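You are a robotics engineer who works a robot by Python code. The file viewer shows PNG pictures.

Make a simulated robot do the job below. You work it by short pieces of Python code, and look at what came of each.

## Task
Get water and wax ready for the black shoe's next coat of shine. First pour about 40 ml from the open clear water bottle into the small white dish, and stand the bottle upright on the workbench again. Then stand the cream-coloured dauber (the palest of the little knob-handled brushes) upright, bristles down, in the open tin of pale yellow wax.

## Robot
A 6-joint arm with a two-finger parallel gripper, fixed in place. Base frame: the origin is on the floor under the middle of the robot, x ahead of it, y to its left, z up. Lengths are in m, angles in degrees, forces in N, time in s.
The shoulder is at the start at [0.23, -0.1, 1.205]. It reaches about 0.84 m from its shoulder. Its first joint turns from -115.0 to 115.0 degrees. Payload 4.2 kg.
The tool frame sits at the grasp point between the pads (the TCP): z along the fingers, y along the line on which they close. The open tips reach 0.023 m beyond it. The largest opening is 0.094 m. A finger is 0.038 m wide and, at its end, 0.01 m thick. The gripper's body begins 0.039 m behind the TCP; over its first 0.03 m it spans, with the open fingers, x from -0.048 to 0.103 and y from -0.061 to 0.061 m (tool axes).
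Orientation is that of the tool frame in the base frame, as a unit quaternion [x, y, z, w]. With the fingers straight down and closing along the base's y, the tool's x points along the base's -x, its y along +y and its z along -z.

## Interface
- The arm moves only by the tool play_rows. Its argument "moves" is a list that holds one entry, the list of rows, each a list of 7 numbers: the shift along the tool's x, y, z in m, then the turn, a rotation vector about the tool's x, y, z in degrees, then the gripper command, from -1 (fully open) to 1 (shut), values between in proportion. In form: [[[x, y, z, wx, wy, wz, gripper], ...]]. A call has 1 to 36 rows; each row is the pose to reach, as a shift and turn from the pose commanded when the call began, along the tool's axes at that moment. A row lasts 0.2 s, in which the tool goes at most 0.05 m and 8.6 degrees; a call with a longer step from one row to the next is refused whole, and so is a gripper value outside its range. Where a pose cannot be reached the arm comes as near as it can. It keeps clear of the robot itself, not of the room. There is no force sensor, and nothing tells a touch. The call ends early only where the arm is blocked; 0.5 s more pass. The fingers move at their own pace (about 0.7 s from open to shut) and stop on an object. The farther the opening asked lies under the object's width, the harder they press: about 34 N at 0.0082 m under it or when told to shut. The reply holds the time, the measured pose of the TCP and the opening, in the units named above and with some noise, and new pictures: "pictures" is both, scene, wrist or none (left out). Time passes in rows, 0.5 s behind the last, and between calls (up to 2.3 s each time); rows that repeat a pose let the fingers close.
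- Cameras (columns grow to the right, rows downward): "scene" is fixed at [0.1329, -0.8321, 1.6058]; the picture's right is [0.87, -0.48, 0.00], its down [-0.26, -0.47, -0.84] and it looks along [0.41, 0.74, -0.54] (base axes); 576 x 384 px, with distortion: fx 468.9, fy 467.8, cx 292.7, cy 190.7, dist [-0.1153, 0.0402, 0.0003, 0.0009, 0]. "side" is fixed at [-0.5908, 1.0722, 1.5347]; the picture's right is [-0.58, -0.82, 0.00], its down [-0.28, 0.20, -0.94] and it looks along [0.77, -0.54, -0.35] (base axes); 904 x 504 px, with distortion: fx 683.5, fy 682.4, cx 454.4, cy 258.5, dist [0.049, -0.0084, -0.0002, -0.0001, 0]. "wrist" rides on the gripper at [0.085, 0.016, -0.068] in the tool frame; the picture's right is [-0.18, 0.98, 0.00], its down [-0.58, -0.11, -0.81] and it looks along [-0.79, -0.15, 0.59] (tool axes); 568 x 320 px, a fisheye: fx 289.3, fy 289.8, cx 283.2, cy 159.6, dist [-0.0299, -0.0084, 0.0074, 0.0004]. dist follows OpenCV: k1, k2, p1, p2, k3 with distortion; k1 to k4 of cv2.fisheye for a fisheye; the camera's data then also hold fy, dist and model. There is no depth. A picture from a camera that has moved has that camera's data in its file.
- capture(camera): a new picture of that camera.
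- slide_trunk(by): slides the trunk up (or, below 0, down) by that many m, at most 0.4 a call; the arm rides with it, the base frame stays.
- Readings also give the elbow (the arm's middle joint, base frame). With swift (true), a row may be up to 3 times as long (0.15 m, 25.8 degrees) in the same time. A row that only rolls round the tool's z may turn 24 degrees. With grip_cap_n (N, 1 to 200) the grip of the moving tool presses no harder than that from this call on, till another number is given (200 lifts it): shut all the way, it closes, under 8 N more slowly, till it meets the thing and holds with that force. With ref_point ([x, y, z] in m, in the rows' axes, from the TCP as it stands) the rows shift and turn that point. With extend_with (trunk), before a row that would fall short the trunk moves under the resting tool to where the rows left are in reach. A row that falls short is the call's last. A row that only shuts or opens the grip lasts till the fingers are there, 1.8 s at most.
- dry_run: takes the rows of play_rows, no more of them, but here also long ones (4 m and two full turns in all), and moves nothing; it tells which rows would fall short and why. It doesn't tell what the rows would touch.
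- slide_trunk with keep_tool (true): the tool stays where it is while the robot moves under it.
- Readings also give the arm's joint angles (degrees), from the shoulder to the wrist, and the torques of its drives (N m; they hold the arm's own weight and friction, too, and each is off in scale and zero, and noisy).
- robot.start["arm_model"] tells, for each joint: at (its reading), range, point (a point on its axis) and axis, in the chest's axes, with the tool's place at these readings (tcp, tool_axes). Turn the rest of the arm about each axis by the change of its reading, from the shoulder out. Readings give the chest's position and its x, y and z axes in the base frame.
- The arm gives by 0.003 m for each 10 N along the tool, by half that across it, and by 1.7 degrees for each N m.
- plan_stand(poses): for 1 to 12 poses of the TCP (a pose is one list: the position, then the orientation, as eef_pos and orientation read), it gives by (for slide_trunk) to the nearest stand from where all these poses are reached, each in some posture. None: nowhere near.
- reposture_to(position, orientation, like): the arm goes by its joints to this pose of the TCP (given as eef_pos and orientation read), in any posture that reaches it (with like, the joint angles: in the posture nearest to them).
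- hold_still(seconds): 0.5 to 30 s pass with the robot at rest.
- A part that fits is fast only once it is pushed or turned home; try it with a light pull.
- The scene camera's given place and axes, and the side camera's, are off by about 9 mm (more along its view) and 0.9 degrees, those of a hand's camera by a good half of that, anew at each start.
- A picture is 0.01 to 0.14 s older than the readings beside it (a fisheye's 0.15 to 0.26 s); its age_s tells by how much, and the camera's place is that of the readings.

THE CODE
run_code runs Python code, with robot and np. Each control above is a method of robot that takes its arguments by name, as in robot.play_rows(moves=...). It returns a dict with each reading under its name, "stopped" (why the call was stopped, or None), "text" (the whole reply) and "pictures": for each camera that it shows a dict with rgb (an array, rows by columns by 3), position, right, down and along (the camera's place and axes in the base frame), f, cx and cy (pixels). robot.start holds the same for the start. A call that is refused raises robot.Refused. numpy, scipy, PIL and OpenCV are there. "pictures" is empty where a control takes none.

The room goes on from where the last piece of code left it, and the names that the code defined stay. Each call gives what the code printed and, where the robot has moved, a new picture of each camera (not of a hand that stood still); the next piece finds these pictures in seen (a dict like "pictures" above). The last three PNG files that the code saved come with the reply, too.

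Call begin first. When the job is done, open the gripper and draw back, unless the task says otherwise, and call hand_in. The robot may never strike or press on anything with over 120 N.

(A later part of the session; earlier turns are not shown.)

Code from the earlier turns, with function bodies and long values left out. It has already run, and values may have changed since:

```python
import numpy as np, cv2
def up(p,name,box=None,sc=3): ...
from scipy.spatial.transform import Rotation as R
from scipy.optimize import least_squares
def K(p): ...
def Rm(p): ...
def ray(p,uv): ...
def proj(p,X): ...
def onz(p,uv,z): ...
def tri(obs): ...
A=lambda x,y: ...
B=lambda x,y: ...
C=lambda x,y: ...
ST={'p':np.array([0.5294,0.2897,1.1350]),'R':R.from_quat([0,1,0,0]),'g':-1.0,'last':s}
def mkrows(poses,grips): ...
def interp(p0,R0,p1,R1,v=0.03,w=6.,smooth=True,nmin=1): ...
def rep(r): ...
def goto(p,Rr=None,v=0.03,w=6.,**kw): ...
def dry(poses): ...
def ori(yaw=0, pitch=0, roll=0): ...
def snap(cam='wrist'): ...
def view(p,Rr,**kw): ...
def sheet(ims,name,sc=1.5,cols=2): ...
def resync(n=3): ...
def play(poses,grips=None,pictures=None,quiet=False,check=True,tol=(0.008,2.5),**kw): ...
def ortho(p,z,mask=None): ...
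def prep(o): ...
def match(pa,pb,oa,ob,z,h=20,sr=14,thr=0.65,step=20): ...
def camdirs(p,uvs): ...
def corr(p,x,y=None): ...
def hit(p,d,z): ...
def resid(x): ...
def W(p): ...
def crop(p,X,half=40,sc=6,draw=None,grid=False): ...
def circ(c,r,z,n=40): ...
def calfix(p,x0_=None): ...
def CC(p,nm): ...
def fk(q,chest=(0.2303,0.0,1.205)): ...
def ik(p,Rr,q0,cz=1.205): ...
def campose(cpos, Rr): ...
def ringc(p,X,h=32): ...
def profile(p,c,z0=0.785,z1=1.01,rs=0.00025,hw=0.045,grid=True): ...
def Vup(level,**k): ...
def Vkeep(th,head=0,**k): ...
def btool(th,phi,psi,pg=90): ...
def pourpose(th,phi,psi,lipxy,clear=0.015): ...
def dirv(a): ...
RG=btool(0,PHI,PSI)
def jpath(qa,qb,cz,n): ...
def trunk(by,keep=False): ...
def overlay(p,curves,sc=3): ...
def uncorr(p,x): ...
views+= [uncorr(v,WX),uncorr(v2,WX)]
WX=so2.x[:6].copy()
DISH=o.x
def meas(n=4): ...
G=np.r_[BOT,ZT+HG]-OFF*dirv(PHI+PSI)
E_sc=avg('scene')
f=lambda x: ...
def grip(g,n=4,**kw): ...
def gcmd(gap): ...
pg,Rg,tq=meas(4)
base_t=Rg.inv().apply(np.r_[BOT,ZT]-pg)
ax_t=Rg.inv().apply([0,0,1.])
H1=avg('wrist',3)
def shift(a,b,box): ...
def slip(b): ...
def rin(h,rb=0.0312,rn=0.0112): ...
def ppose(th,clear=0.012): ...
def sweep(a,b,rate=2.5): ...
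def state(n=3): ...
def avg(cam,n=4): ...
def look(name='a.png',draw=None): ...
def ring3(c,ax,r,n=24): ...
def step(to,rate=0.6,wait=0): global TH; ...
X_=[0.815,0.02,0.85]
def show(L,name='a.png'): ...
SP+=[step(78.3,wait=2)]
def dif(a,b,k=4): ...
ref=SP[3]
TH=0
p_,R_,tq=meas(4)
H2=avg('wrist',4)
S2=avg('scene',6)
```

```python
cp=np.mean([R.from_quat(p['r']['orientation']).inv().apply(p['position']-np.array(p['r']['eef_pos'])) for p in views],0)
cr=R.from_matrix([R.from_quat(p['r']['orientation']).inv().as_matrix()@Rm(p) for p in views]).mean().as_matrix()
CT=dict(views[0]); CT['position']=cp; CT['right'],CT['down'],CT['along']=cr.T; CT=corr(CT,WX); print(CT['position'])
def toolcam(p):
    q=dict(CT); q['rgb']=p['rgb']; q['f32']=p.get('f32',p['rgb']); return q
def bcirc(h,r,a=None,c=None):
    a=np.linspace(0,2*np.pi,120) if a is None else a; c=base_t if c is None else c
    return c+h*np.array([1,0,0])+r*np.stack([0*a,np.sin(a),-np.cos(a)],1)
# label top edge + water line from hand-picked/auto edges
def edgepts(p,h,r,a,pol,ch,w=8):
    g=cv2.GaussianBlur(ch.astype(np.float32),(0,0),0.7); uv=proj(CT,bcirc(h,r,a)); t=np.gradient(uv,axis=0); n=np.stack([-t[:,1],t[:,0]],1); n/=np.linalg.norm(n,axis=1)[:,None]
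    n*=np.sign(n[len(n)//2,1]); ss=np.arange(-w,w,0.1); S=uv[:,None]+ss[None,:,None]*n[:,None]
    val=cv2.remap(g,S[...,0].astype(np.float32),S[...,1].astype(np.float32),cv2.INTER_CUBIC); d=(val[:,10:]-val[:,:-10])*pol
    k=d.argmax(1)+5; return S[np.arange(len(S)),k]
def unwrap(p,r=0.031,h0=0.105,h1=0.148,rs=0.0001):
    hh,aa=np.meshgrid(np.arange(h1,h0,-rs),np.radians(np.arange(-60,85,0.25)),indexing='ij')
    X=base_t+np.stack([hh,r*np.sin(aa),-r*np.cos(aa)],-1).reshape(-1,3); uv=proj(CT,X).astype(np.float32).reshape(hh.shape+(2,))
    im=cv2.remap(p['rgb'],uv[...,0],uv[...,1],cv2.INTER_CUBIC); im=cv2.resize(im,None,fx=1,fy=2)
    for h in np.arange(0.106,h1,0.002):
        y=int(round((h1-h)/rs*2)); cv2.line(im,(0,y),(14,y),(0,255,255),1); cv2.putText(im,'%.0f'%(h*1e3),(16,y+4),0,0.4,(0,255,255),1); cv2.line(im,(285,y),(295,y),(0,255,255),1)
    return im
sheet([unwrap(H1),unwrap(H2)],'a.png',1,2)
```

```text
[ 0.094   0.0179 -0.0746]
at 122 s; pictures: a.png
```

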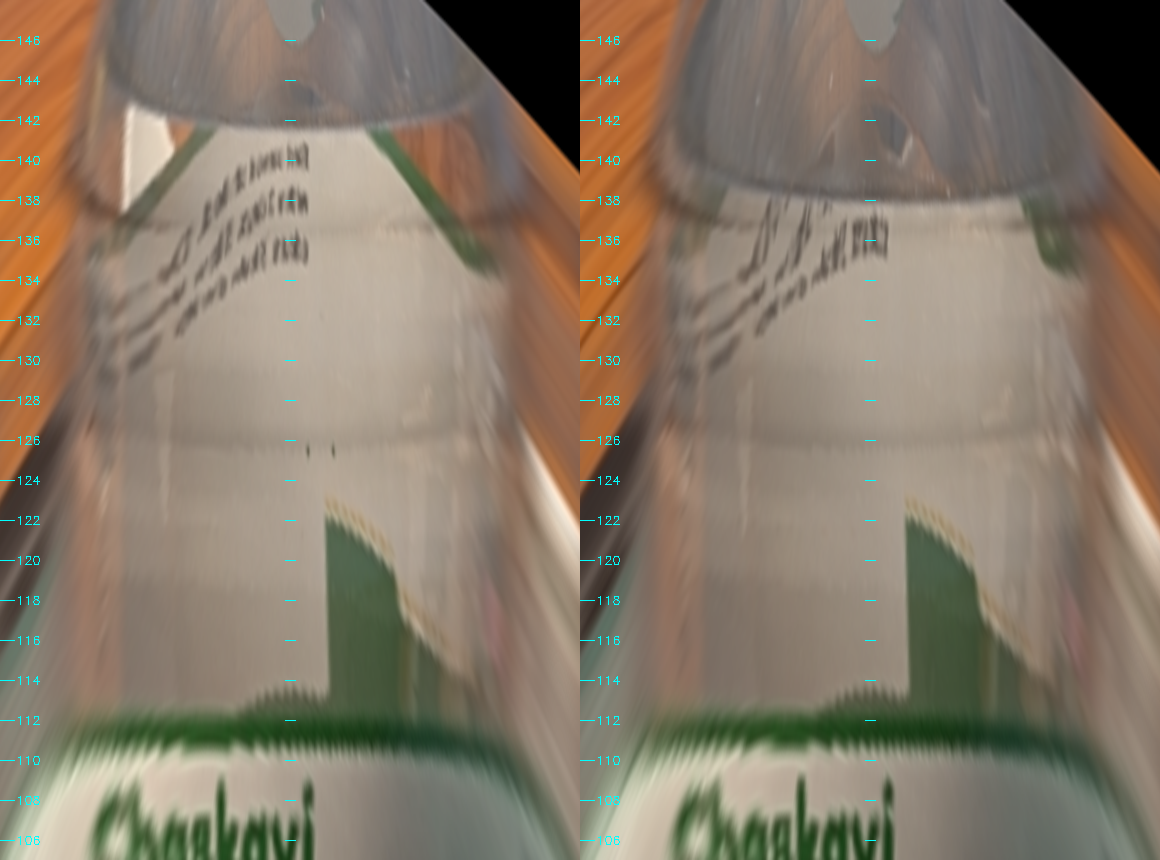

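```python
def fitring(uv,x0_,fix=None):
    d=camdirs(CT,uv)@Rm(CT).T; o=CT['position']
    def f(x):
        h,r=x[:2]; c=base_t[1:] + (x[2:4] if fix is None else fix)
        X=o+d*((base_t[0]+h-o[0])/d[:,0])[:,None]
        return (np.linalg.norm(X[:,1:]-c,axis=1)-r)*1e3
    so_=least_squares(f,x0_,loss='soft_l1',f_scale=0.1,x_scale=0.001); return so_.x,np.median(np.abs(so_.fun))
def ridgepts(p,h,r,a,c=(0,0),w=5):
    g=cv2.GaussianBlur(p['f32'].mean(2).astype(np.float32),(0,0),0.8); uv=proj(CT,bcirc(h,r,a,base_t+np.r_[0,c])); t=np.gradient(uv,axis=0); n=np.stack([-t[:,1],t[:,0]],1); n/=np.linalg.norm(n,axis=1)[:,None]
    ss=np.arange(-w,w,0.1); S=uv[:,None]+ss[None,:,None]*n[:,None]
    val=cv2.remap(g,S[...,0].astype(np.float32),S[...,1].astype(np.float32),cv2.INTER_CUBIC); d=val[:,:-40]+val[:,40:]-2*val[:,20:-20]
    k=d.argmax(1)+20; return S[np.arange(len(S)),k]
def big(p,pts_=(),cur=(),box=(135,0,375,160),sc=7):
    im=cv2.resize(p['rgb'][box[1]:box[3],box[0]:box[2]],None,fx=sc,fy=sc,interpolation=cv2.INTER_CUBIC)
    for col,L in (((0,255,255),pts_),((255,0,255),[proj(CT,c) for c in cur])):
        for uv in L:
            for q in uv: cv2.circle(im,(int(round((q[0]-box[0]+.5)*sc-.5)),int(round((q[1]-box[1]+.5)*sc-.5))),1,col,-1)
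    return im
sheet([big(H1,cur=[bcirc(0.139,0.029),bcirc(0.1115,0.032)],box=(135,0,375,130)),big(H2,cur=[bcirc(0.136,0.030)],box=(135,0,375,130))],'a.png',1,1)
```

```text
at 122 s; pictures: a.png
```

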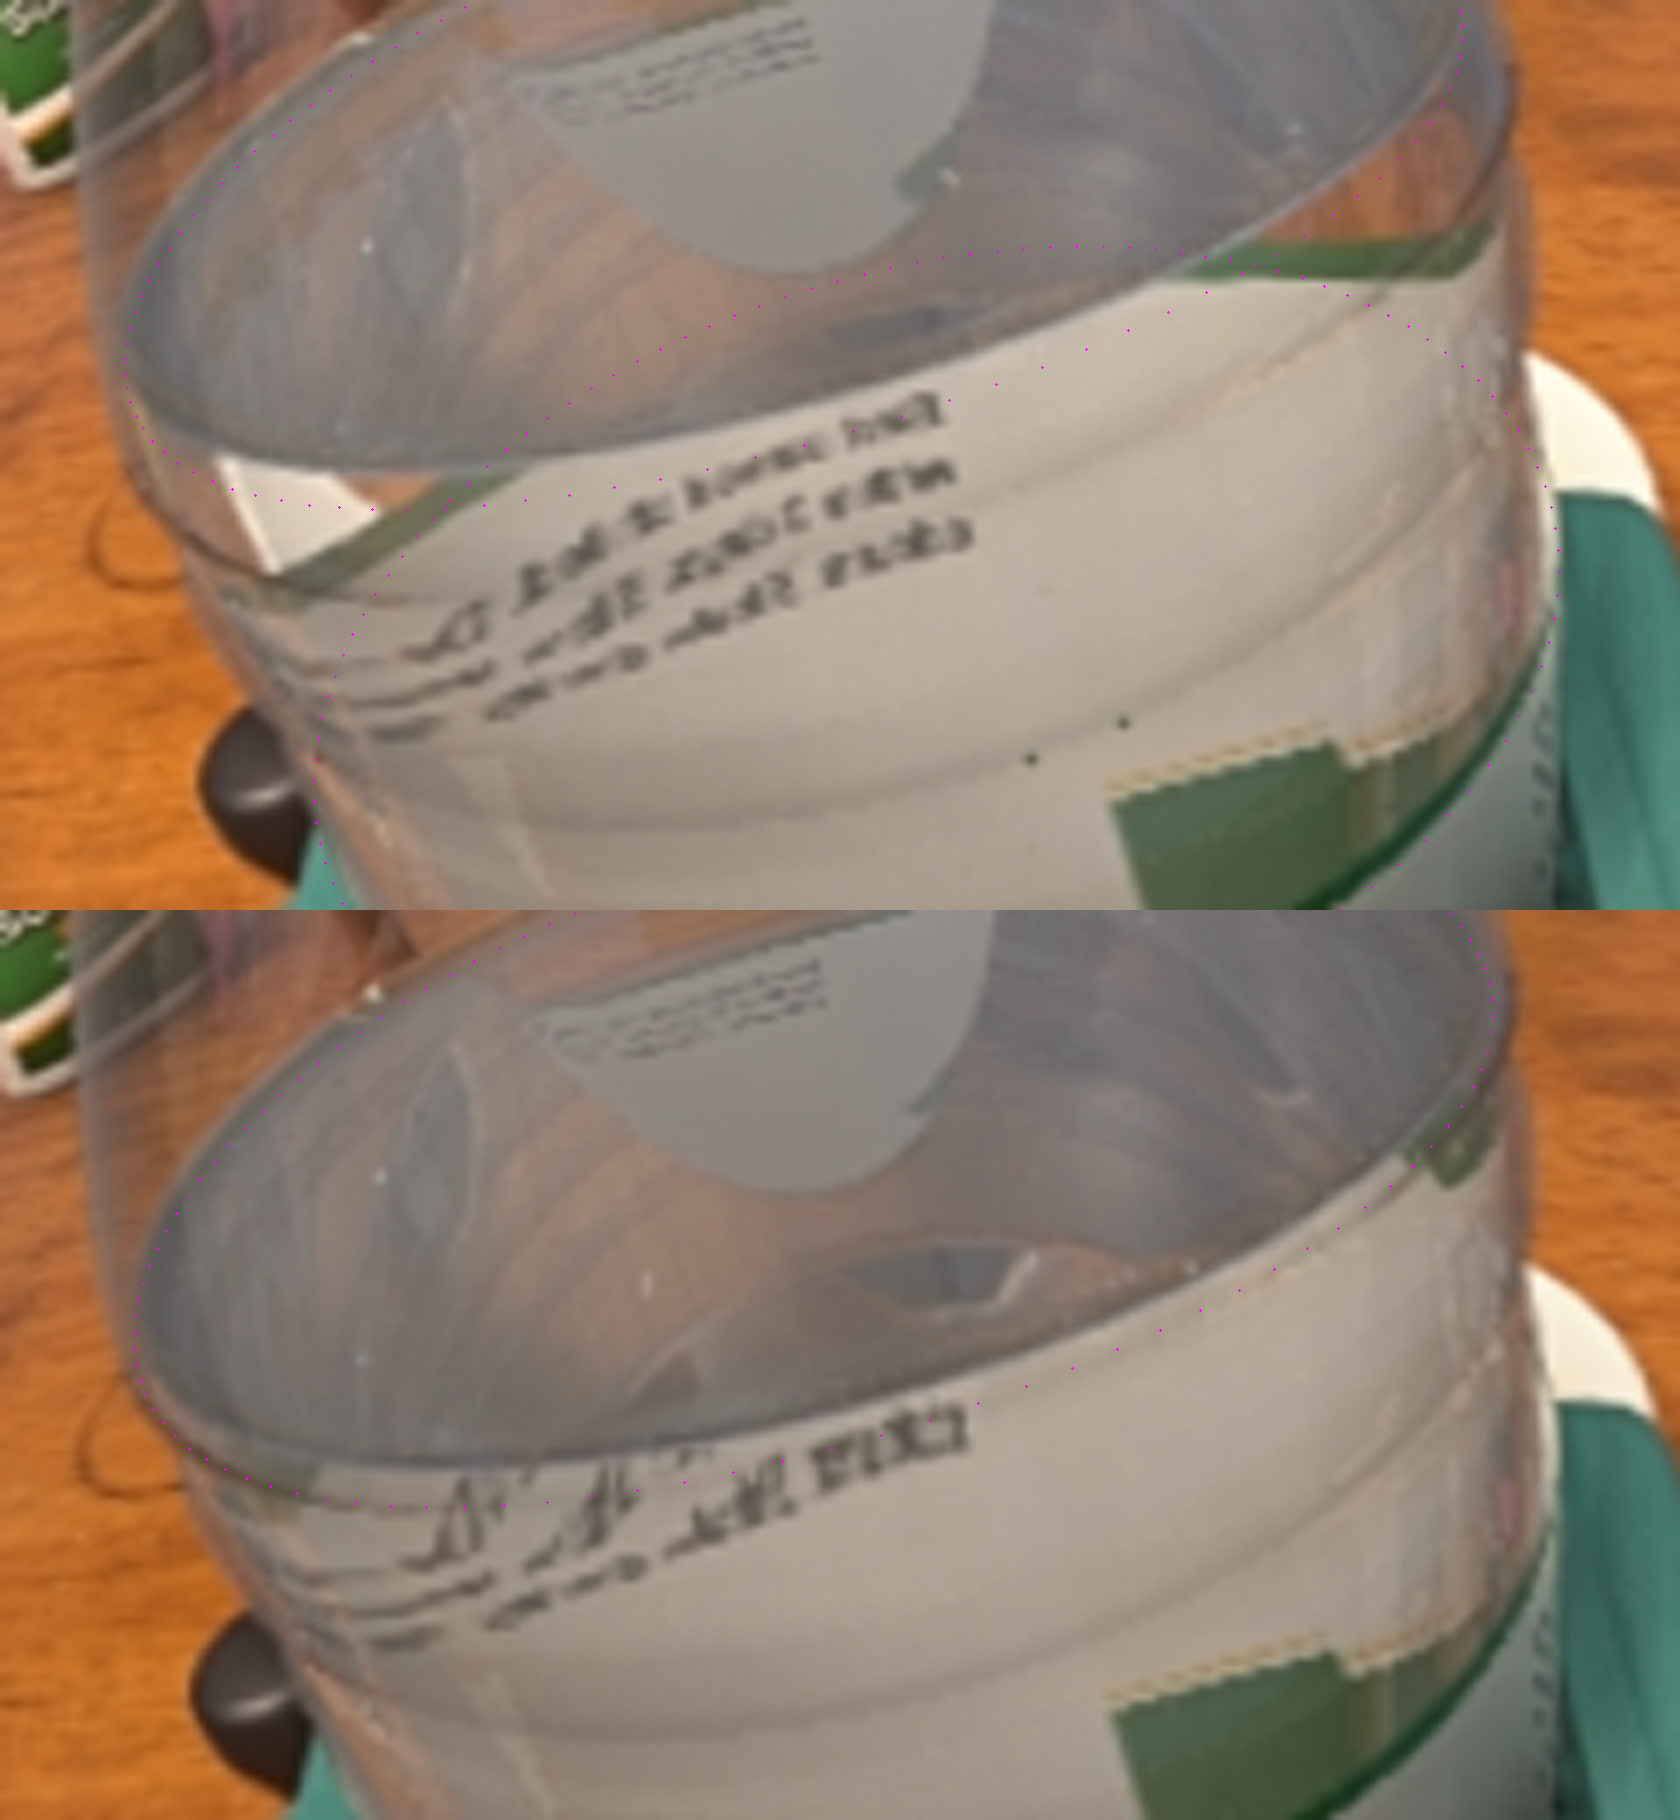

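```python
def Bp(L,dy=0,box=(135,0),sc=7): return np.array([((x+.5)/sc-.5+box[0],(y-dy+.5)/sc-.5+box[1]) for x,y in L])
w1=Bp([(352,42),(250,135),(170,225),(132,330),(160,408),(240,450),(380,468),(560,457),(800,402),(1000,340),(1200,255),(1340,168),(1430,85),(1460,20)])
w2=Bp([(540,912),(375,1000),(250,1115),(175,1215),(148,1310),(180,1395),(270,1445),(440,1465),(620,1452),(800,1418),(1000,1358),(1200,1270),(1380,1158),(1465,1075),(1495,990)],910)
def fitring(uv,cz=0.0,cy=None,x0_=(0.139,0.03,0)):
    d=camdirs(CT,uv)@Rm(CT).T; o=CT['position']
    def f(x):
        X=o+d*((base_t[0]+x[0]-o[0])/d[:,0])[:,None]
        return (np.linalg.norm(X[:,1:]-base_t[1:]-[x[2] if cy is None else cy,cz],axis=1)-x[1])*1e3
    so_=least_squares(f,x0_,loss='soft_l1',f_scale=0.2,x_scale=0.001); return so_.x*1e3,np.median(np.abs(so_.fun)).round(2)
print(fitring(w1),fitring(w2))
```

```text
(array([140.3407,  28.593 ,   0.4689]), np.float64(0.04)) (array([137.2145,  29.4705,   0.7096]), np.float64(0.09))
at 122 s; pictures: none, as the robot has not moved
```

```python
def tilt_of(r):
    return np.degrees(np.arccos(R.from_quat(r['orientation']).apply(ax_t)[2]))
def pour(to,hold,dt=1.0):
    global TH
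    play(sweep(0,72,2.5),quiet=True); ST['last']=robot.hold_still(seconds=1.5); state(1)
    r=play(sweep(72,to,1.0),quiet=True); log=[(r['clock'],tilt_of(r))]; fr=[avg('scene',2)]
    t=0
    while t<hold-1e-6:
        d=min(dt,hold-t); r=robot.hold_still(seconds=max(d,0.5)); ST['last']=r; t+=max(d,0.5); log.append((r['clock'],tilt_of(r))); fr.append(avg('scene',2))
    r=play(sweep(to,68,2.0),quiet=True); log.append((r['clock'],tilt_of(r)))
    ST['last']=robot.hold_still(seconds=1); fr.append(avg('scene',2))
    play(sweep(68,0,3)); TH=0
    ST['last']=robot.hold_still(seconds=4)
    print(np.round(log,2).tolist()); return fr
LIP=np.array([0.822,0.018])
fr=pour(80.0,3.0)
H3=avg('wrist',4); slip(H3); S3=avg('scene',6)
sheet([crop(f_,X_,28,9) for f_ in fr+[S3]],'b.png',1,3)
sheet([big(H3,box=(135,0,375,150))],'a.png',1,1)
```

```text
tilt 71.92 lip [0.8214 0.0182 0.8949] low 0.8106 model out -33.2 tq [ -1.24 -13.18   1.7  -13.18  -0.07  -0.65  -0.05]
t 149.9 pos [0.6852, 0.0201, 0.9079] err mm [-0.   1.  -1.9] deg [-0.18  0.23  0.43] gap 0.061 q [-23.8, -0.8, 0.0, 129.3, 19.6, -36.6, -168.1] elbow [0.2588, -0.0891, 1.0731]
[[136.3, 79.72], [137.4, 79.72], [138.6, 79.72], [139.7, 79.72], [141.9, 68.16]]
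slip (np.float64(0.15), np.float64(-0.3), 0.96) (np.float64(0.16), np.float64(-0.32), 0.92)
at 154 s; pictures: scene, wrist, side, b.png, a.png
```

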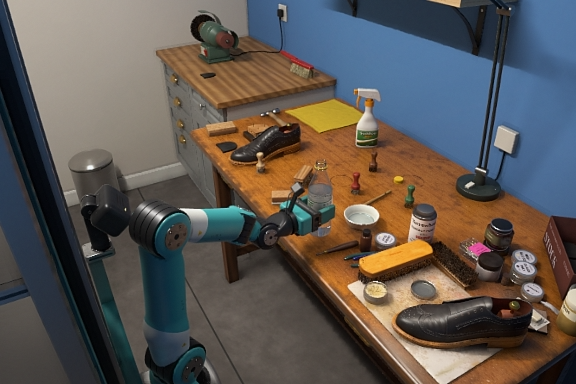

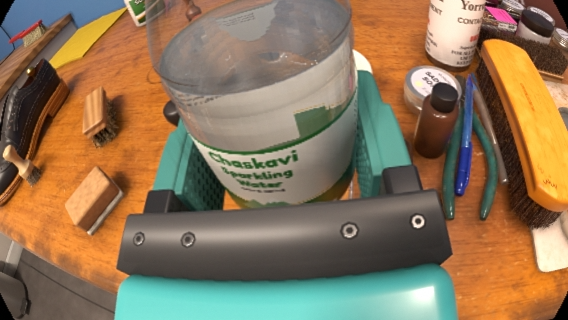

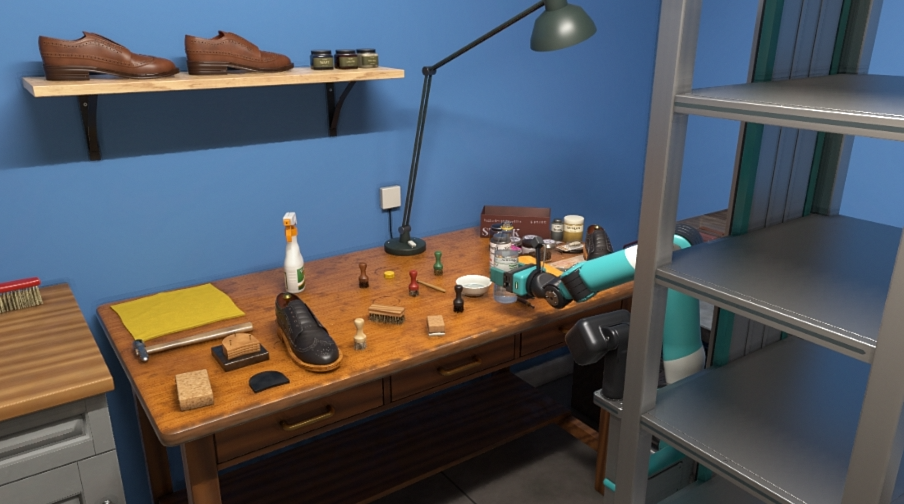

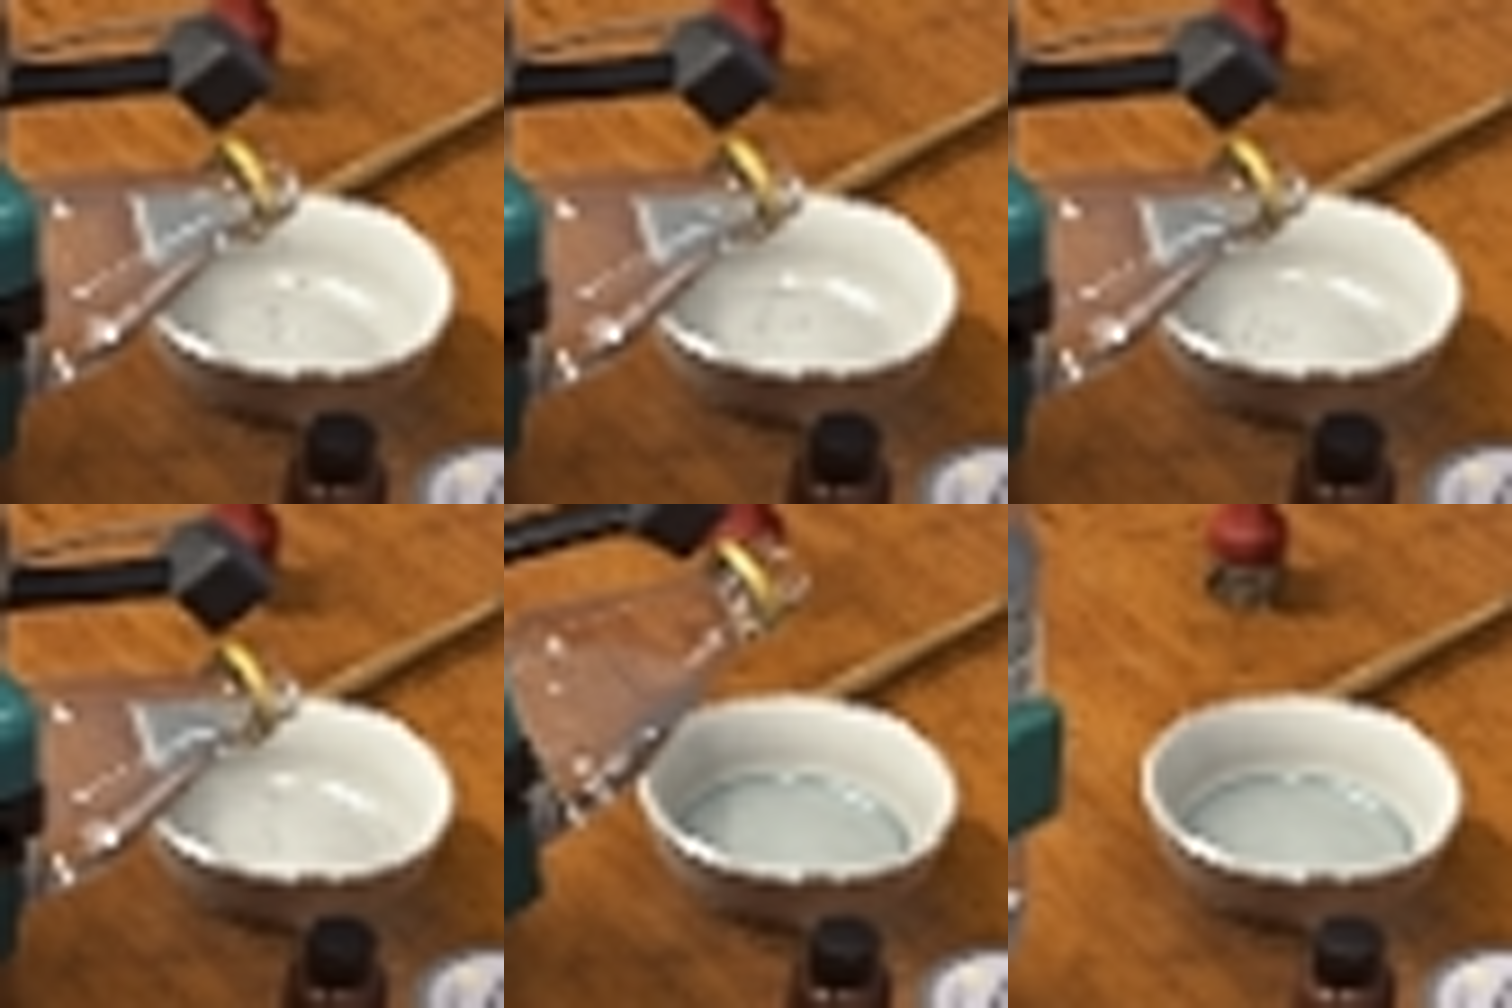

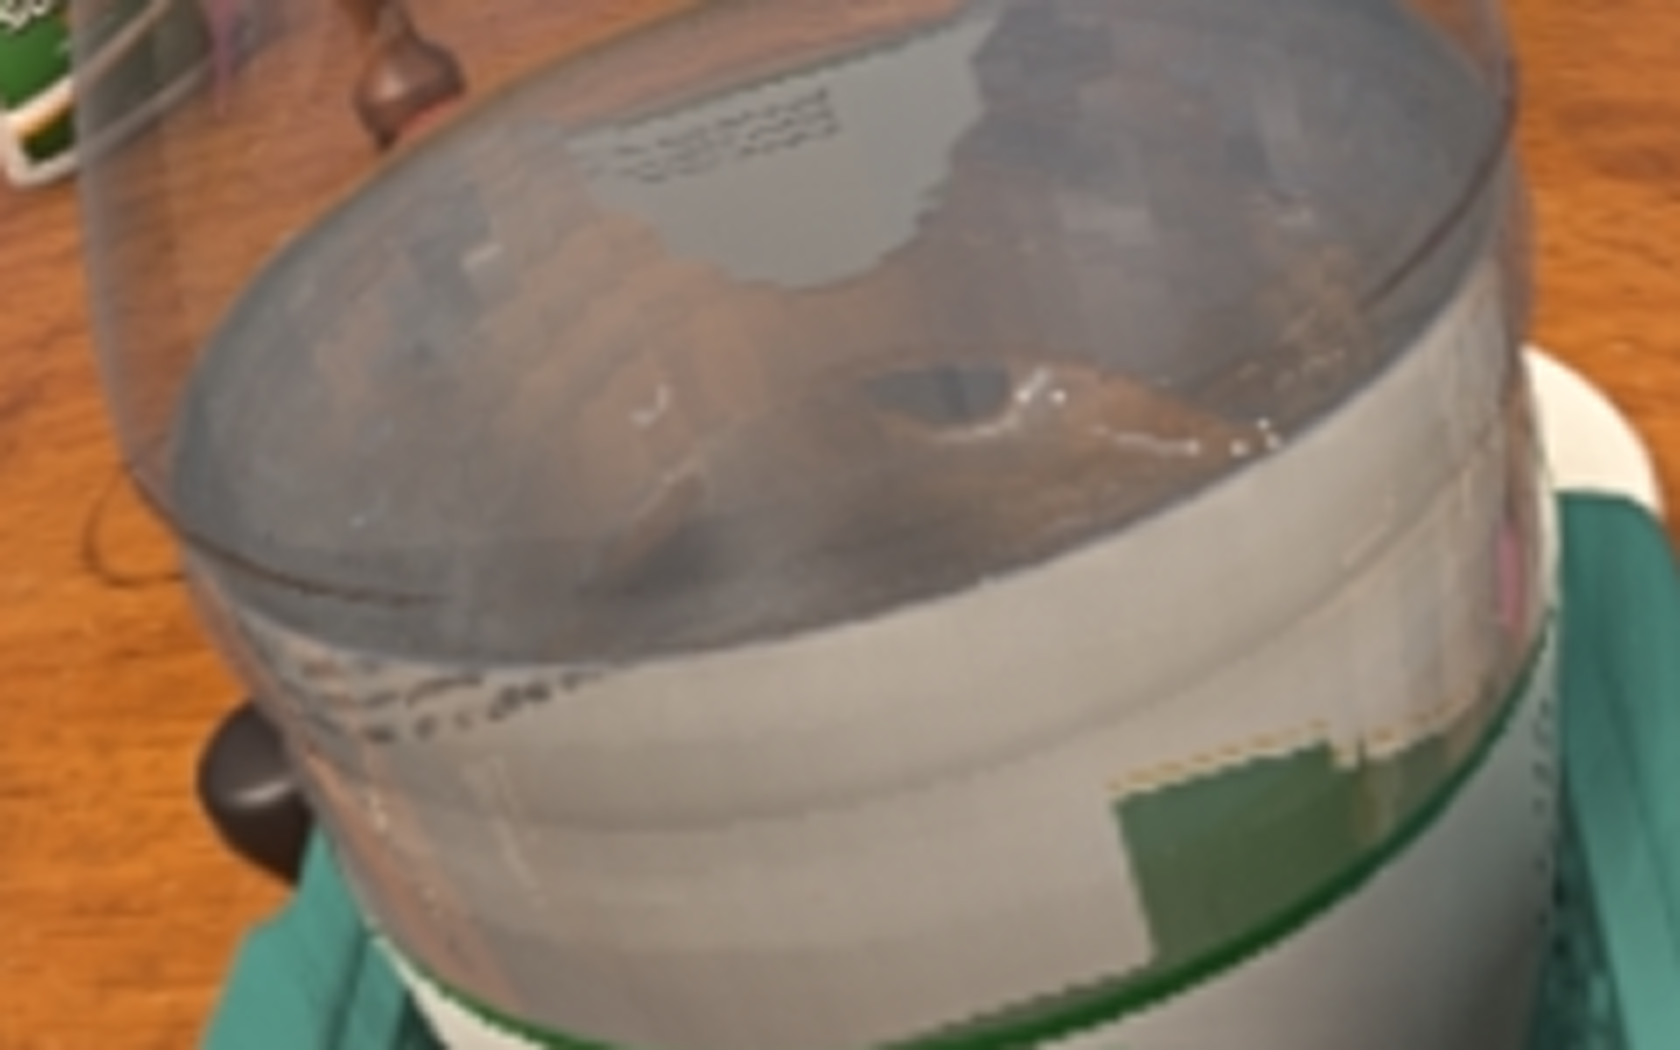

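```python
w3=Bp([(700,8),(550,70),(400,152),(290,245),(210,350),(178,470),(235,592),(340,645),(480,663),(640,658),(800,630),(1000,575),(1200,483),(1350,395),(1455,292),(1503,180),(1480,75),(1420,10)])
print(fitring(w3))
def vol(h,hh=(140.34,137.21,131),rr=(28.9,29.8,30.2)):
    z=np.linspace(h,140.34,200); r=np.interp(z,hh[::-1],rr[::-1]); return np.pi*(r*r).mean()*(140.34-h)/1e3
print(vol(137.21),vol(fitring(w3)[0][0]))
sheet([crop(S,DISH[:3],22,18,grid=True) for S in (S2,S3)],'a.png',1,2)
```

```text
(array([132.9593,  30.043 ,   0.4863]), np.float64(0.19))
8.471197221345188 20.43786909057917
at 154 s; pictures: a.png
```

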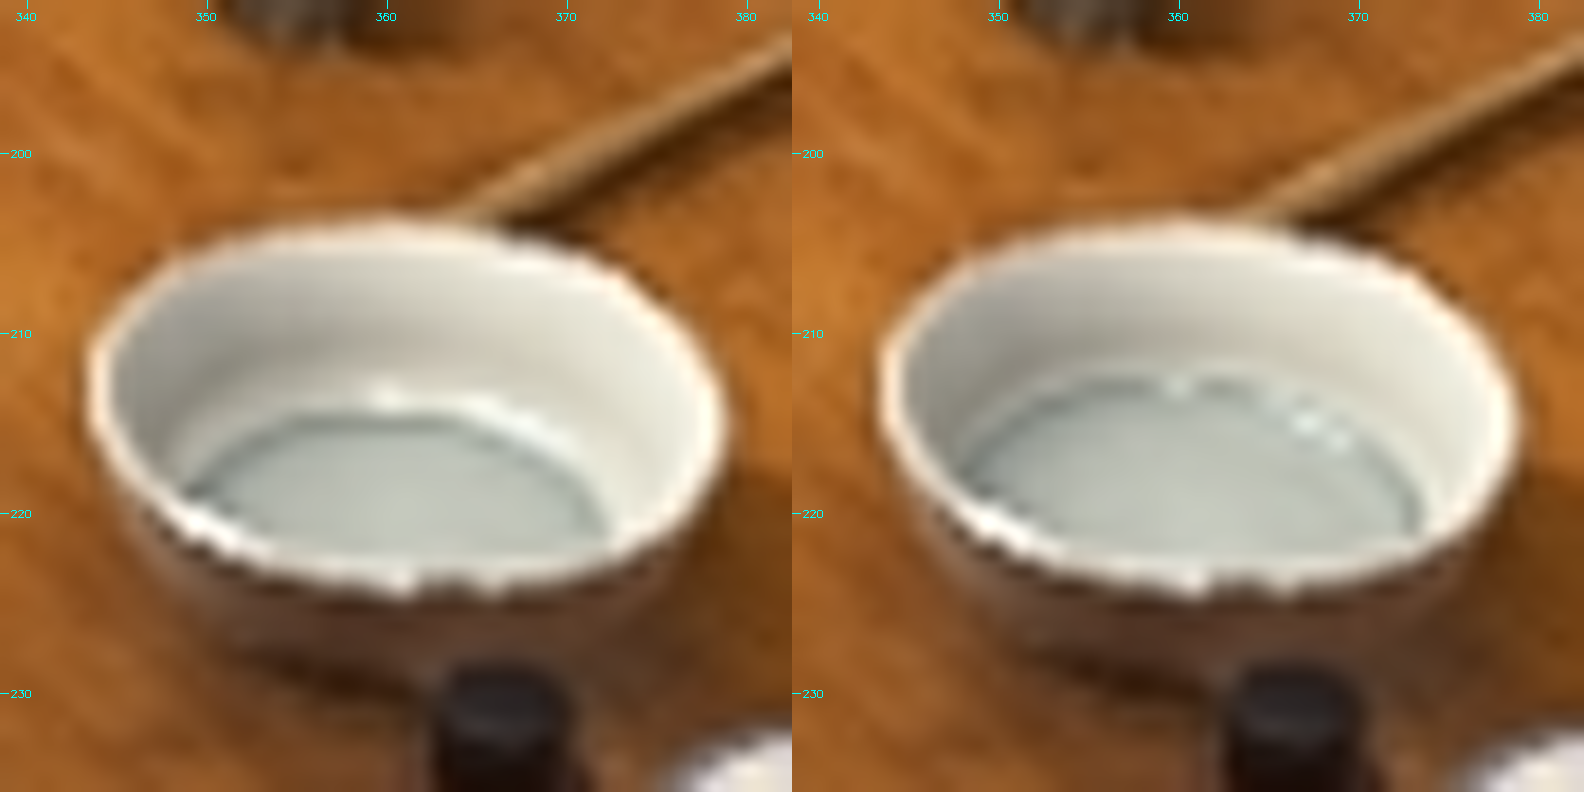

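```python
ppose.__defaults__=(0.016,)
fr=pour(81.3,3.0)
ST['last']=robot.hold_still(seconds=3)
H4=avg('wrist',4); slip(H4); S4=avg('scene',6)
sheet([crop(f_,X_,28,9) for f_ in fr+[S4]],'b.png',1,3)
sheet([big(H4,box=(135,0,375,150))],'a.png',1,1)
```

```text
tilt 71.69 lip [0.8215 0.0211 0.9006] low 0.8156 model out -34.7 tq [ -1.17 -13.13   1.61 -13.15  -0.05  -0.66  -0.06]
t 182.0 pos [0.6845, 0.0199, 0.9087] err mm [-0.7  0.8 -1.1] deg [-0.27  0.39  0.19] gap 0.061 q [-23.6, -0.9, 0.0, 129.2, 19.2, -36.4, -168.4] elbow [0.2571, -0.089, 1.0728]
[[168.2, 81.36], [169.3, 81.23], [170.4, 81.23], [171.6, 81.23], [174.2, 68.13]]
slip (np.float64(-0.18), np.float64(-0.53), 0.93) (np.float64(-0.38), np.float64(-0.53), 0.87)
at 189 s; pictures: scene, wrist, side, b.png, a.png
```

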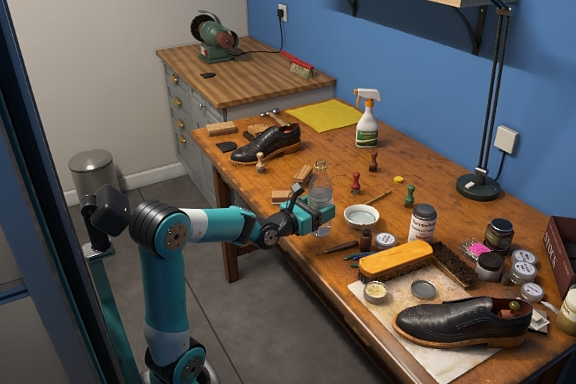

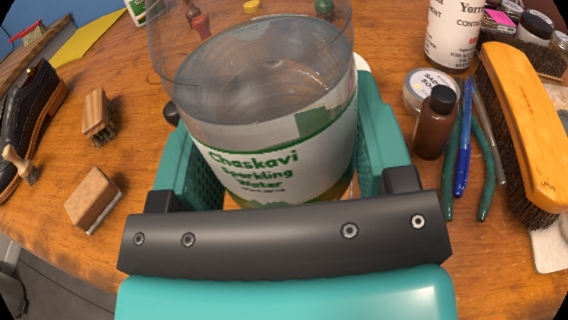

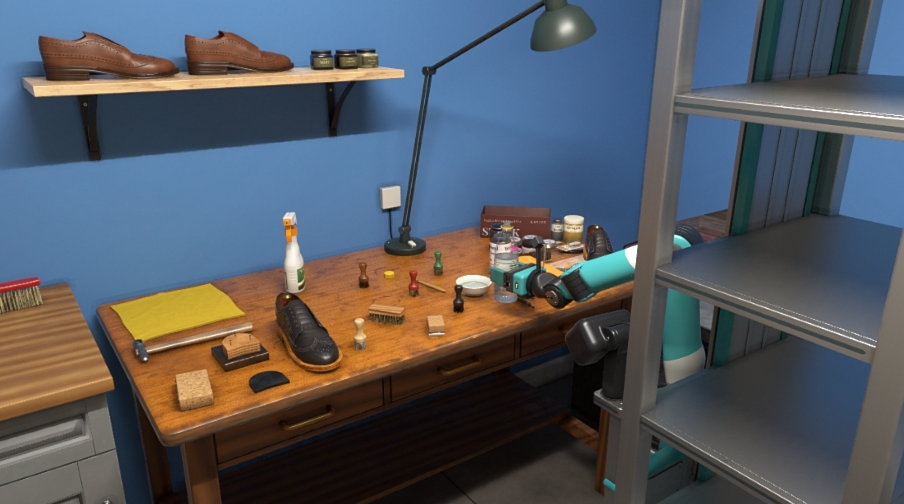

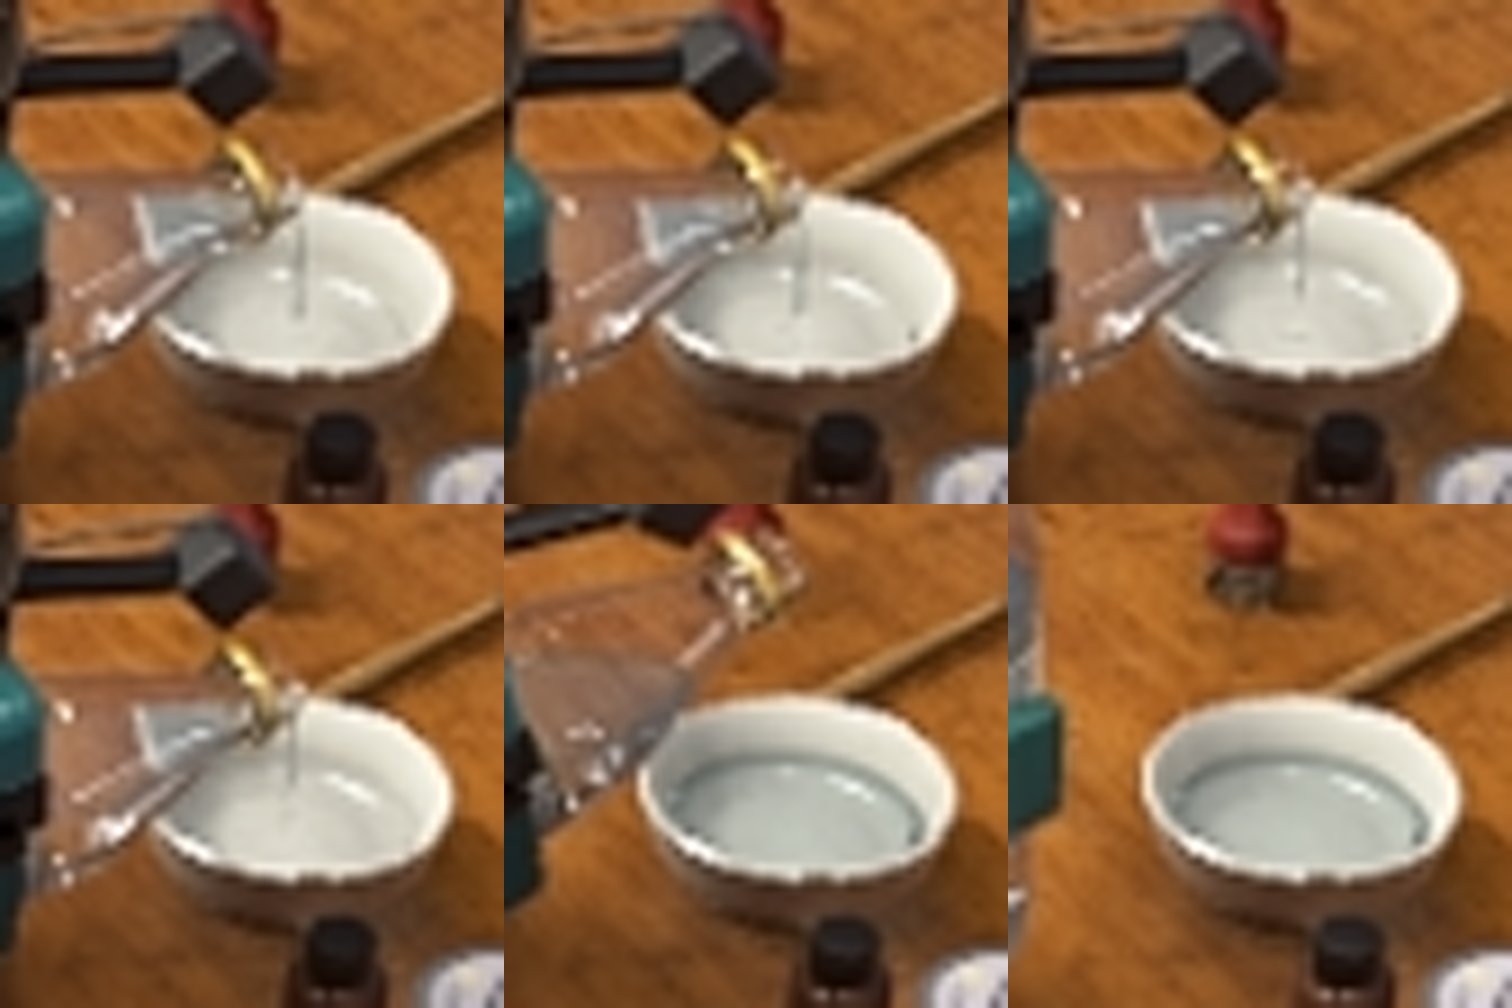

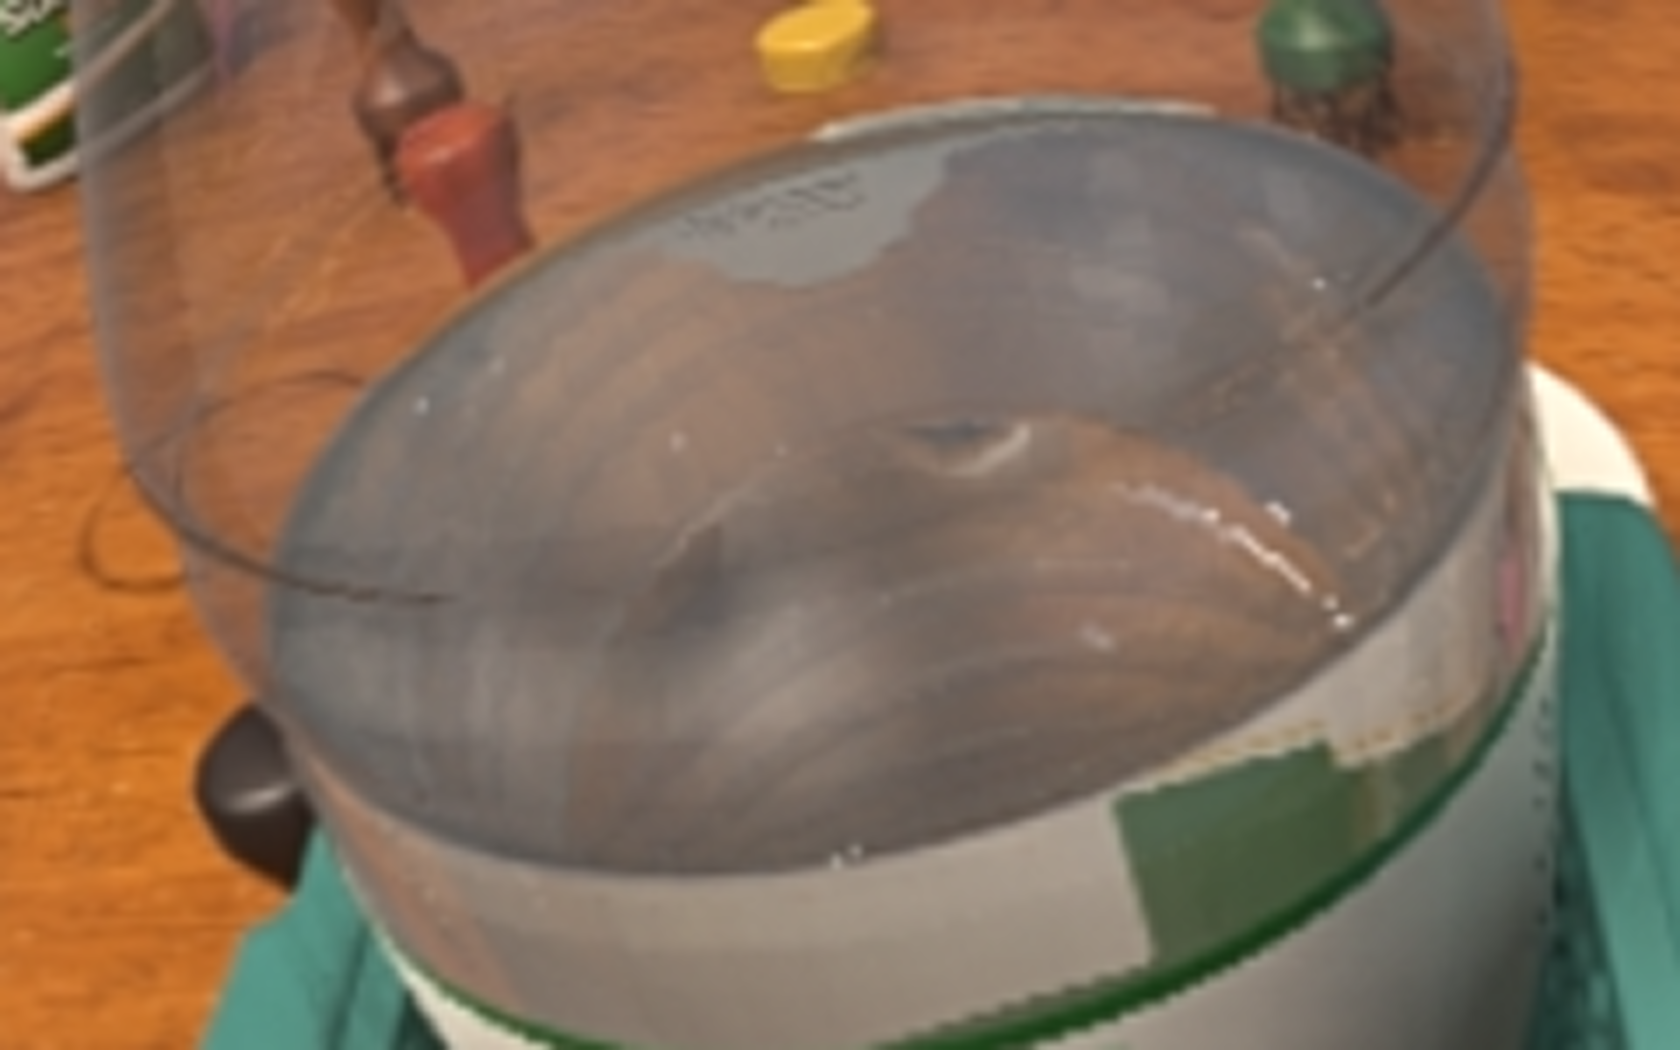

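```python
w4=Bp([(1080,118),(900,128),(750,165),(600,230),(450,330),(340,450),(278,590),(290,715),(380,812),(520,865),(680,875),(900,850),(1100,793),(1280,693),(1420,575),(1495,450),(1495,330),(1420,205),(1270,132)])
x4=fitring(w4); print(x4,vol(x4[0][0]))
sheet([unwrap(H1),unwrap(H4)],'a.png',1,2)
sheet([crop(S,DISH[:3],22,18,grid=True) for S in (S3,S4)],'b.png',1,2)
```

```text
(array([122.0586,  29.8242,   0.3252]), np.float64(0.16)) 51.64184063996368
at 189 s; pictures: a.png, b.png
```

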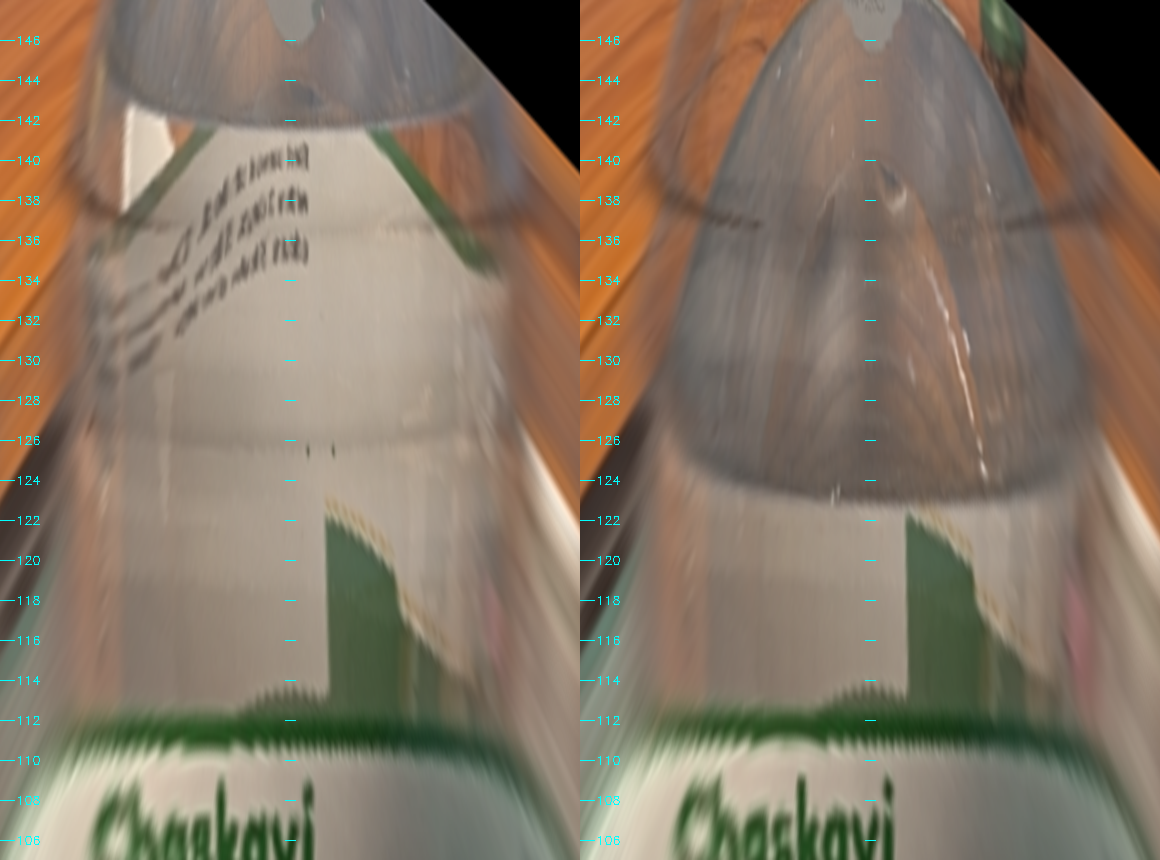

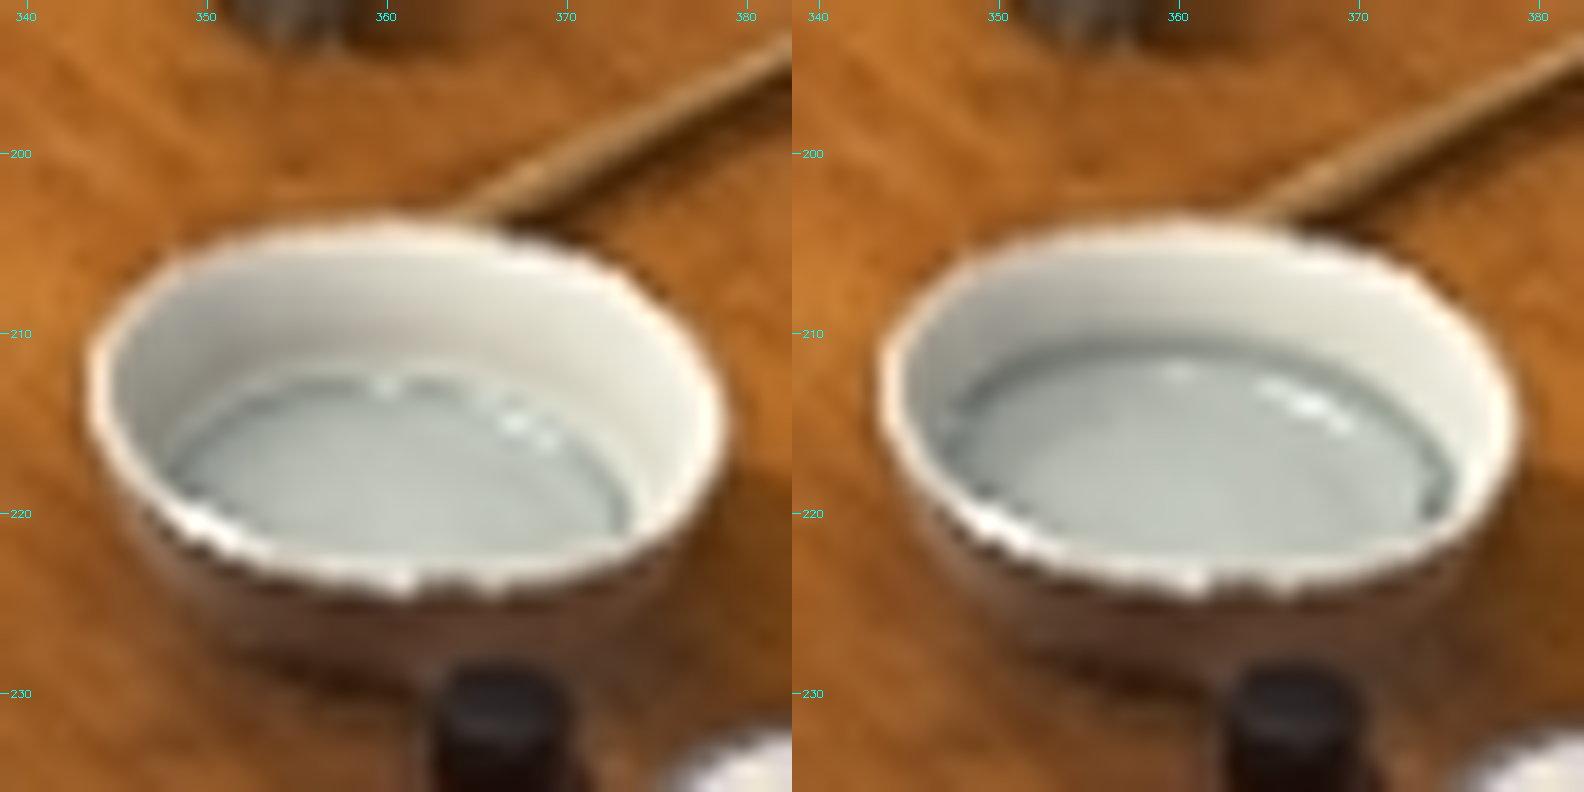

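```python
goto(G+[0,0,0.006],RG,v=0.008)
p_,R_,tq=meas(2); print(p_-pg,np.degrees((R_*Rg.inv()).as_rotvec()),tq)
goto(ST['p']+[0,0,-(p_[2]-pg[2])-0.0008],RG,v=0.002)
p_,R_,tq=meas(2); print(p_-pg,np.degrees((R_*Rg.inv()).as_rotvec()),tq)
```

```text
t 190.4 pos [0.6853, 0.0201, 0.884] err mm [ 0.1  1.  -1.8] deg [-0.49 -0.03  0.11] gap 0.061 q [-24.2, 1.9, 0.0, 131.9, 21.5, -41.6, -165.8] elbow [0.2742, -0.0794, 1.0699]
[0.0008 0.001  0.0061] [-0.3797 -0.089  -0.2581] [ -1.345  -9.575   1.655 -12.19    1.18   -1.845  -0.04 ]
t 192.9 pos [0.6837, 0.02, 0.8779] err mm [-1.5  0.9 -1. ] deg [-0.4  -0.03  0.19] gap 0.061 q [-24.4, 2.5, 0.0, 132.6, 22.3, -42.9, -164.9] elbow [0.277, -0.0807, 1.0684]
[-0.0008  0.0011 -0.0002] [-0.4229 -0.0515 -0.2205] [ -1.335  -9.515   1.815 -12.015   1.22   -1.835  -0.04 ]
at 194 s; pictures: scene, wrist, side
```

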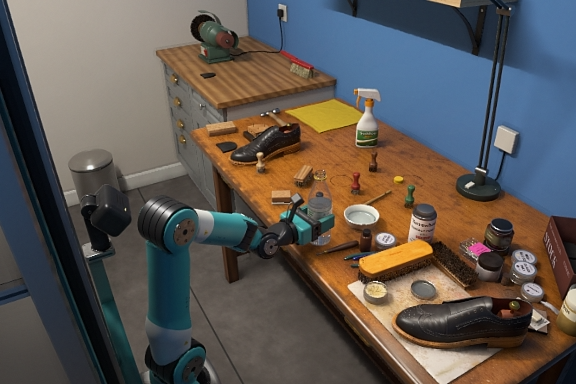

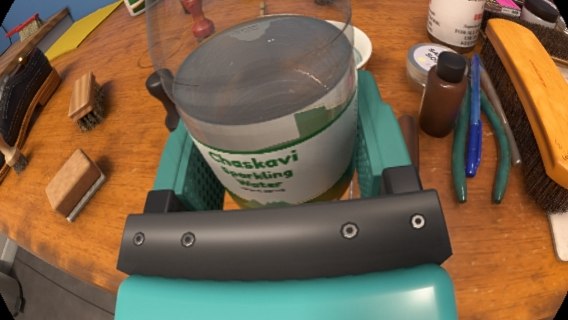

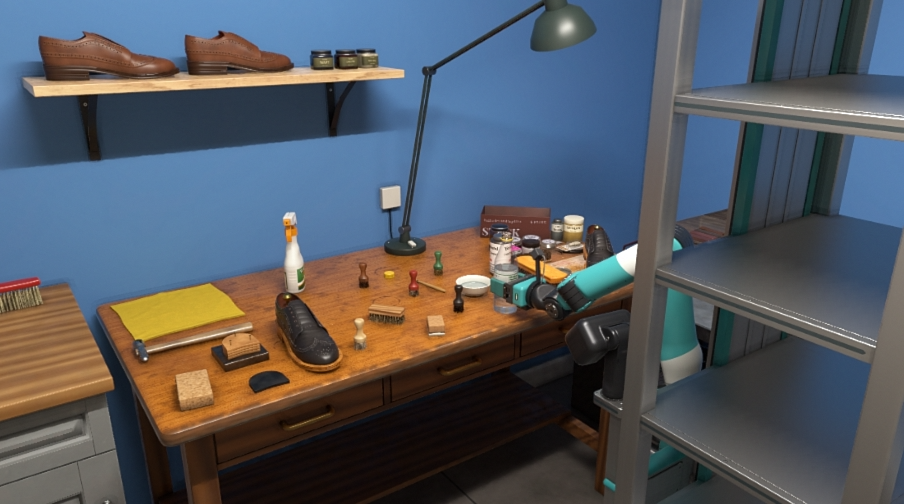

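```python
for k in range(4):
    goto(ST['p']+[0,0,-0.0007],RG,v=0.002,quiet=True)
    p_,R_,tq=meas(1); print(p_-pg,tq)
    if tq[5]>-1.45: break
```

```text
[-0.0013  0.0004  0.0017] [ -1.16  -9.74   1.54 -12.07   1.21  -1.85  -0.05]
[-0.0012  0.0003  0.0017] [ -1.35  -8.32   1.82 -10.29   1.    -1.26  -0.08]
at 196 s; pictures: scene, wrist, side
```

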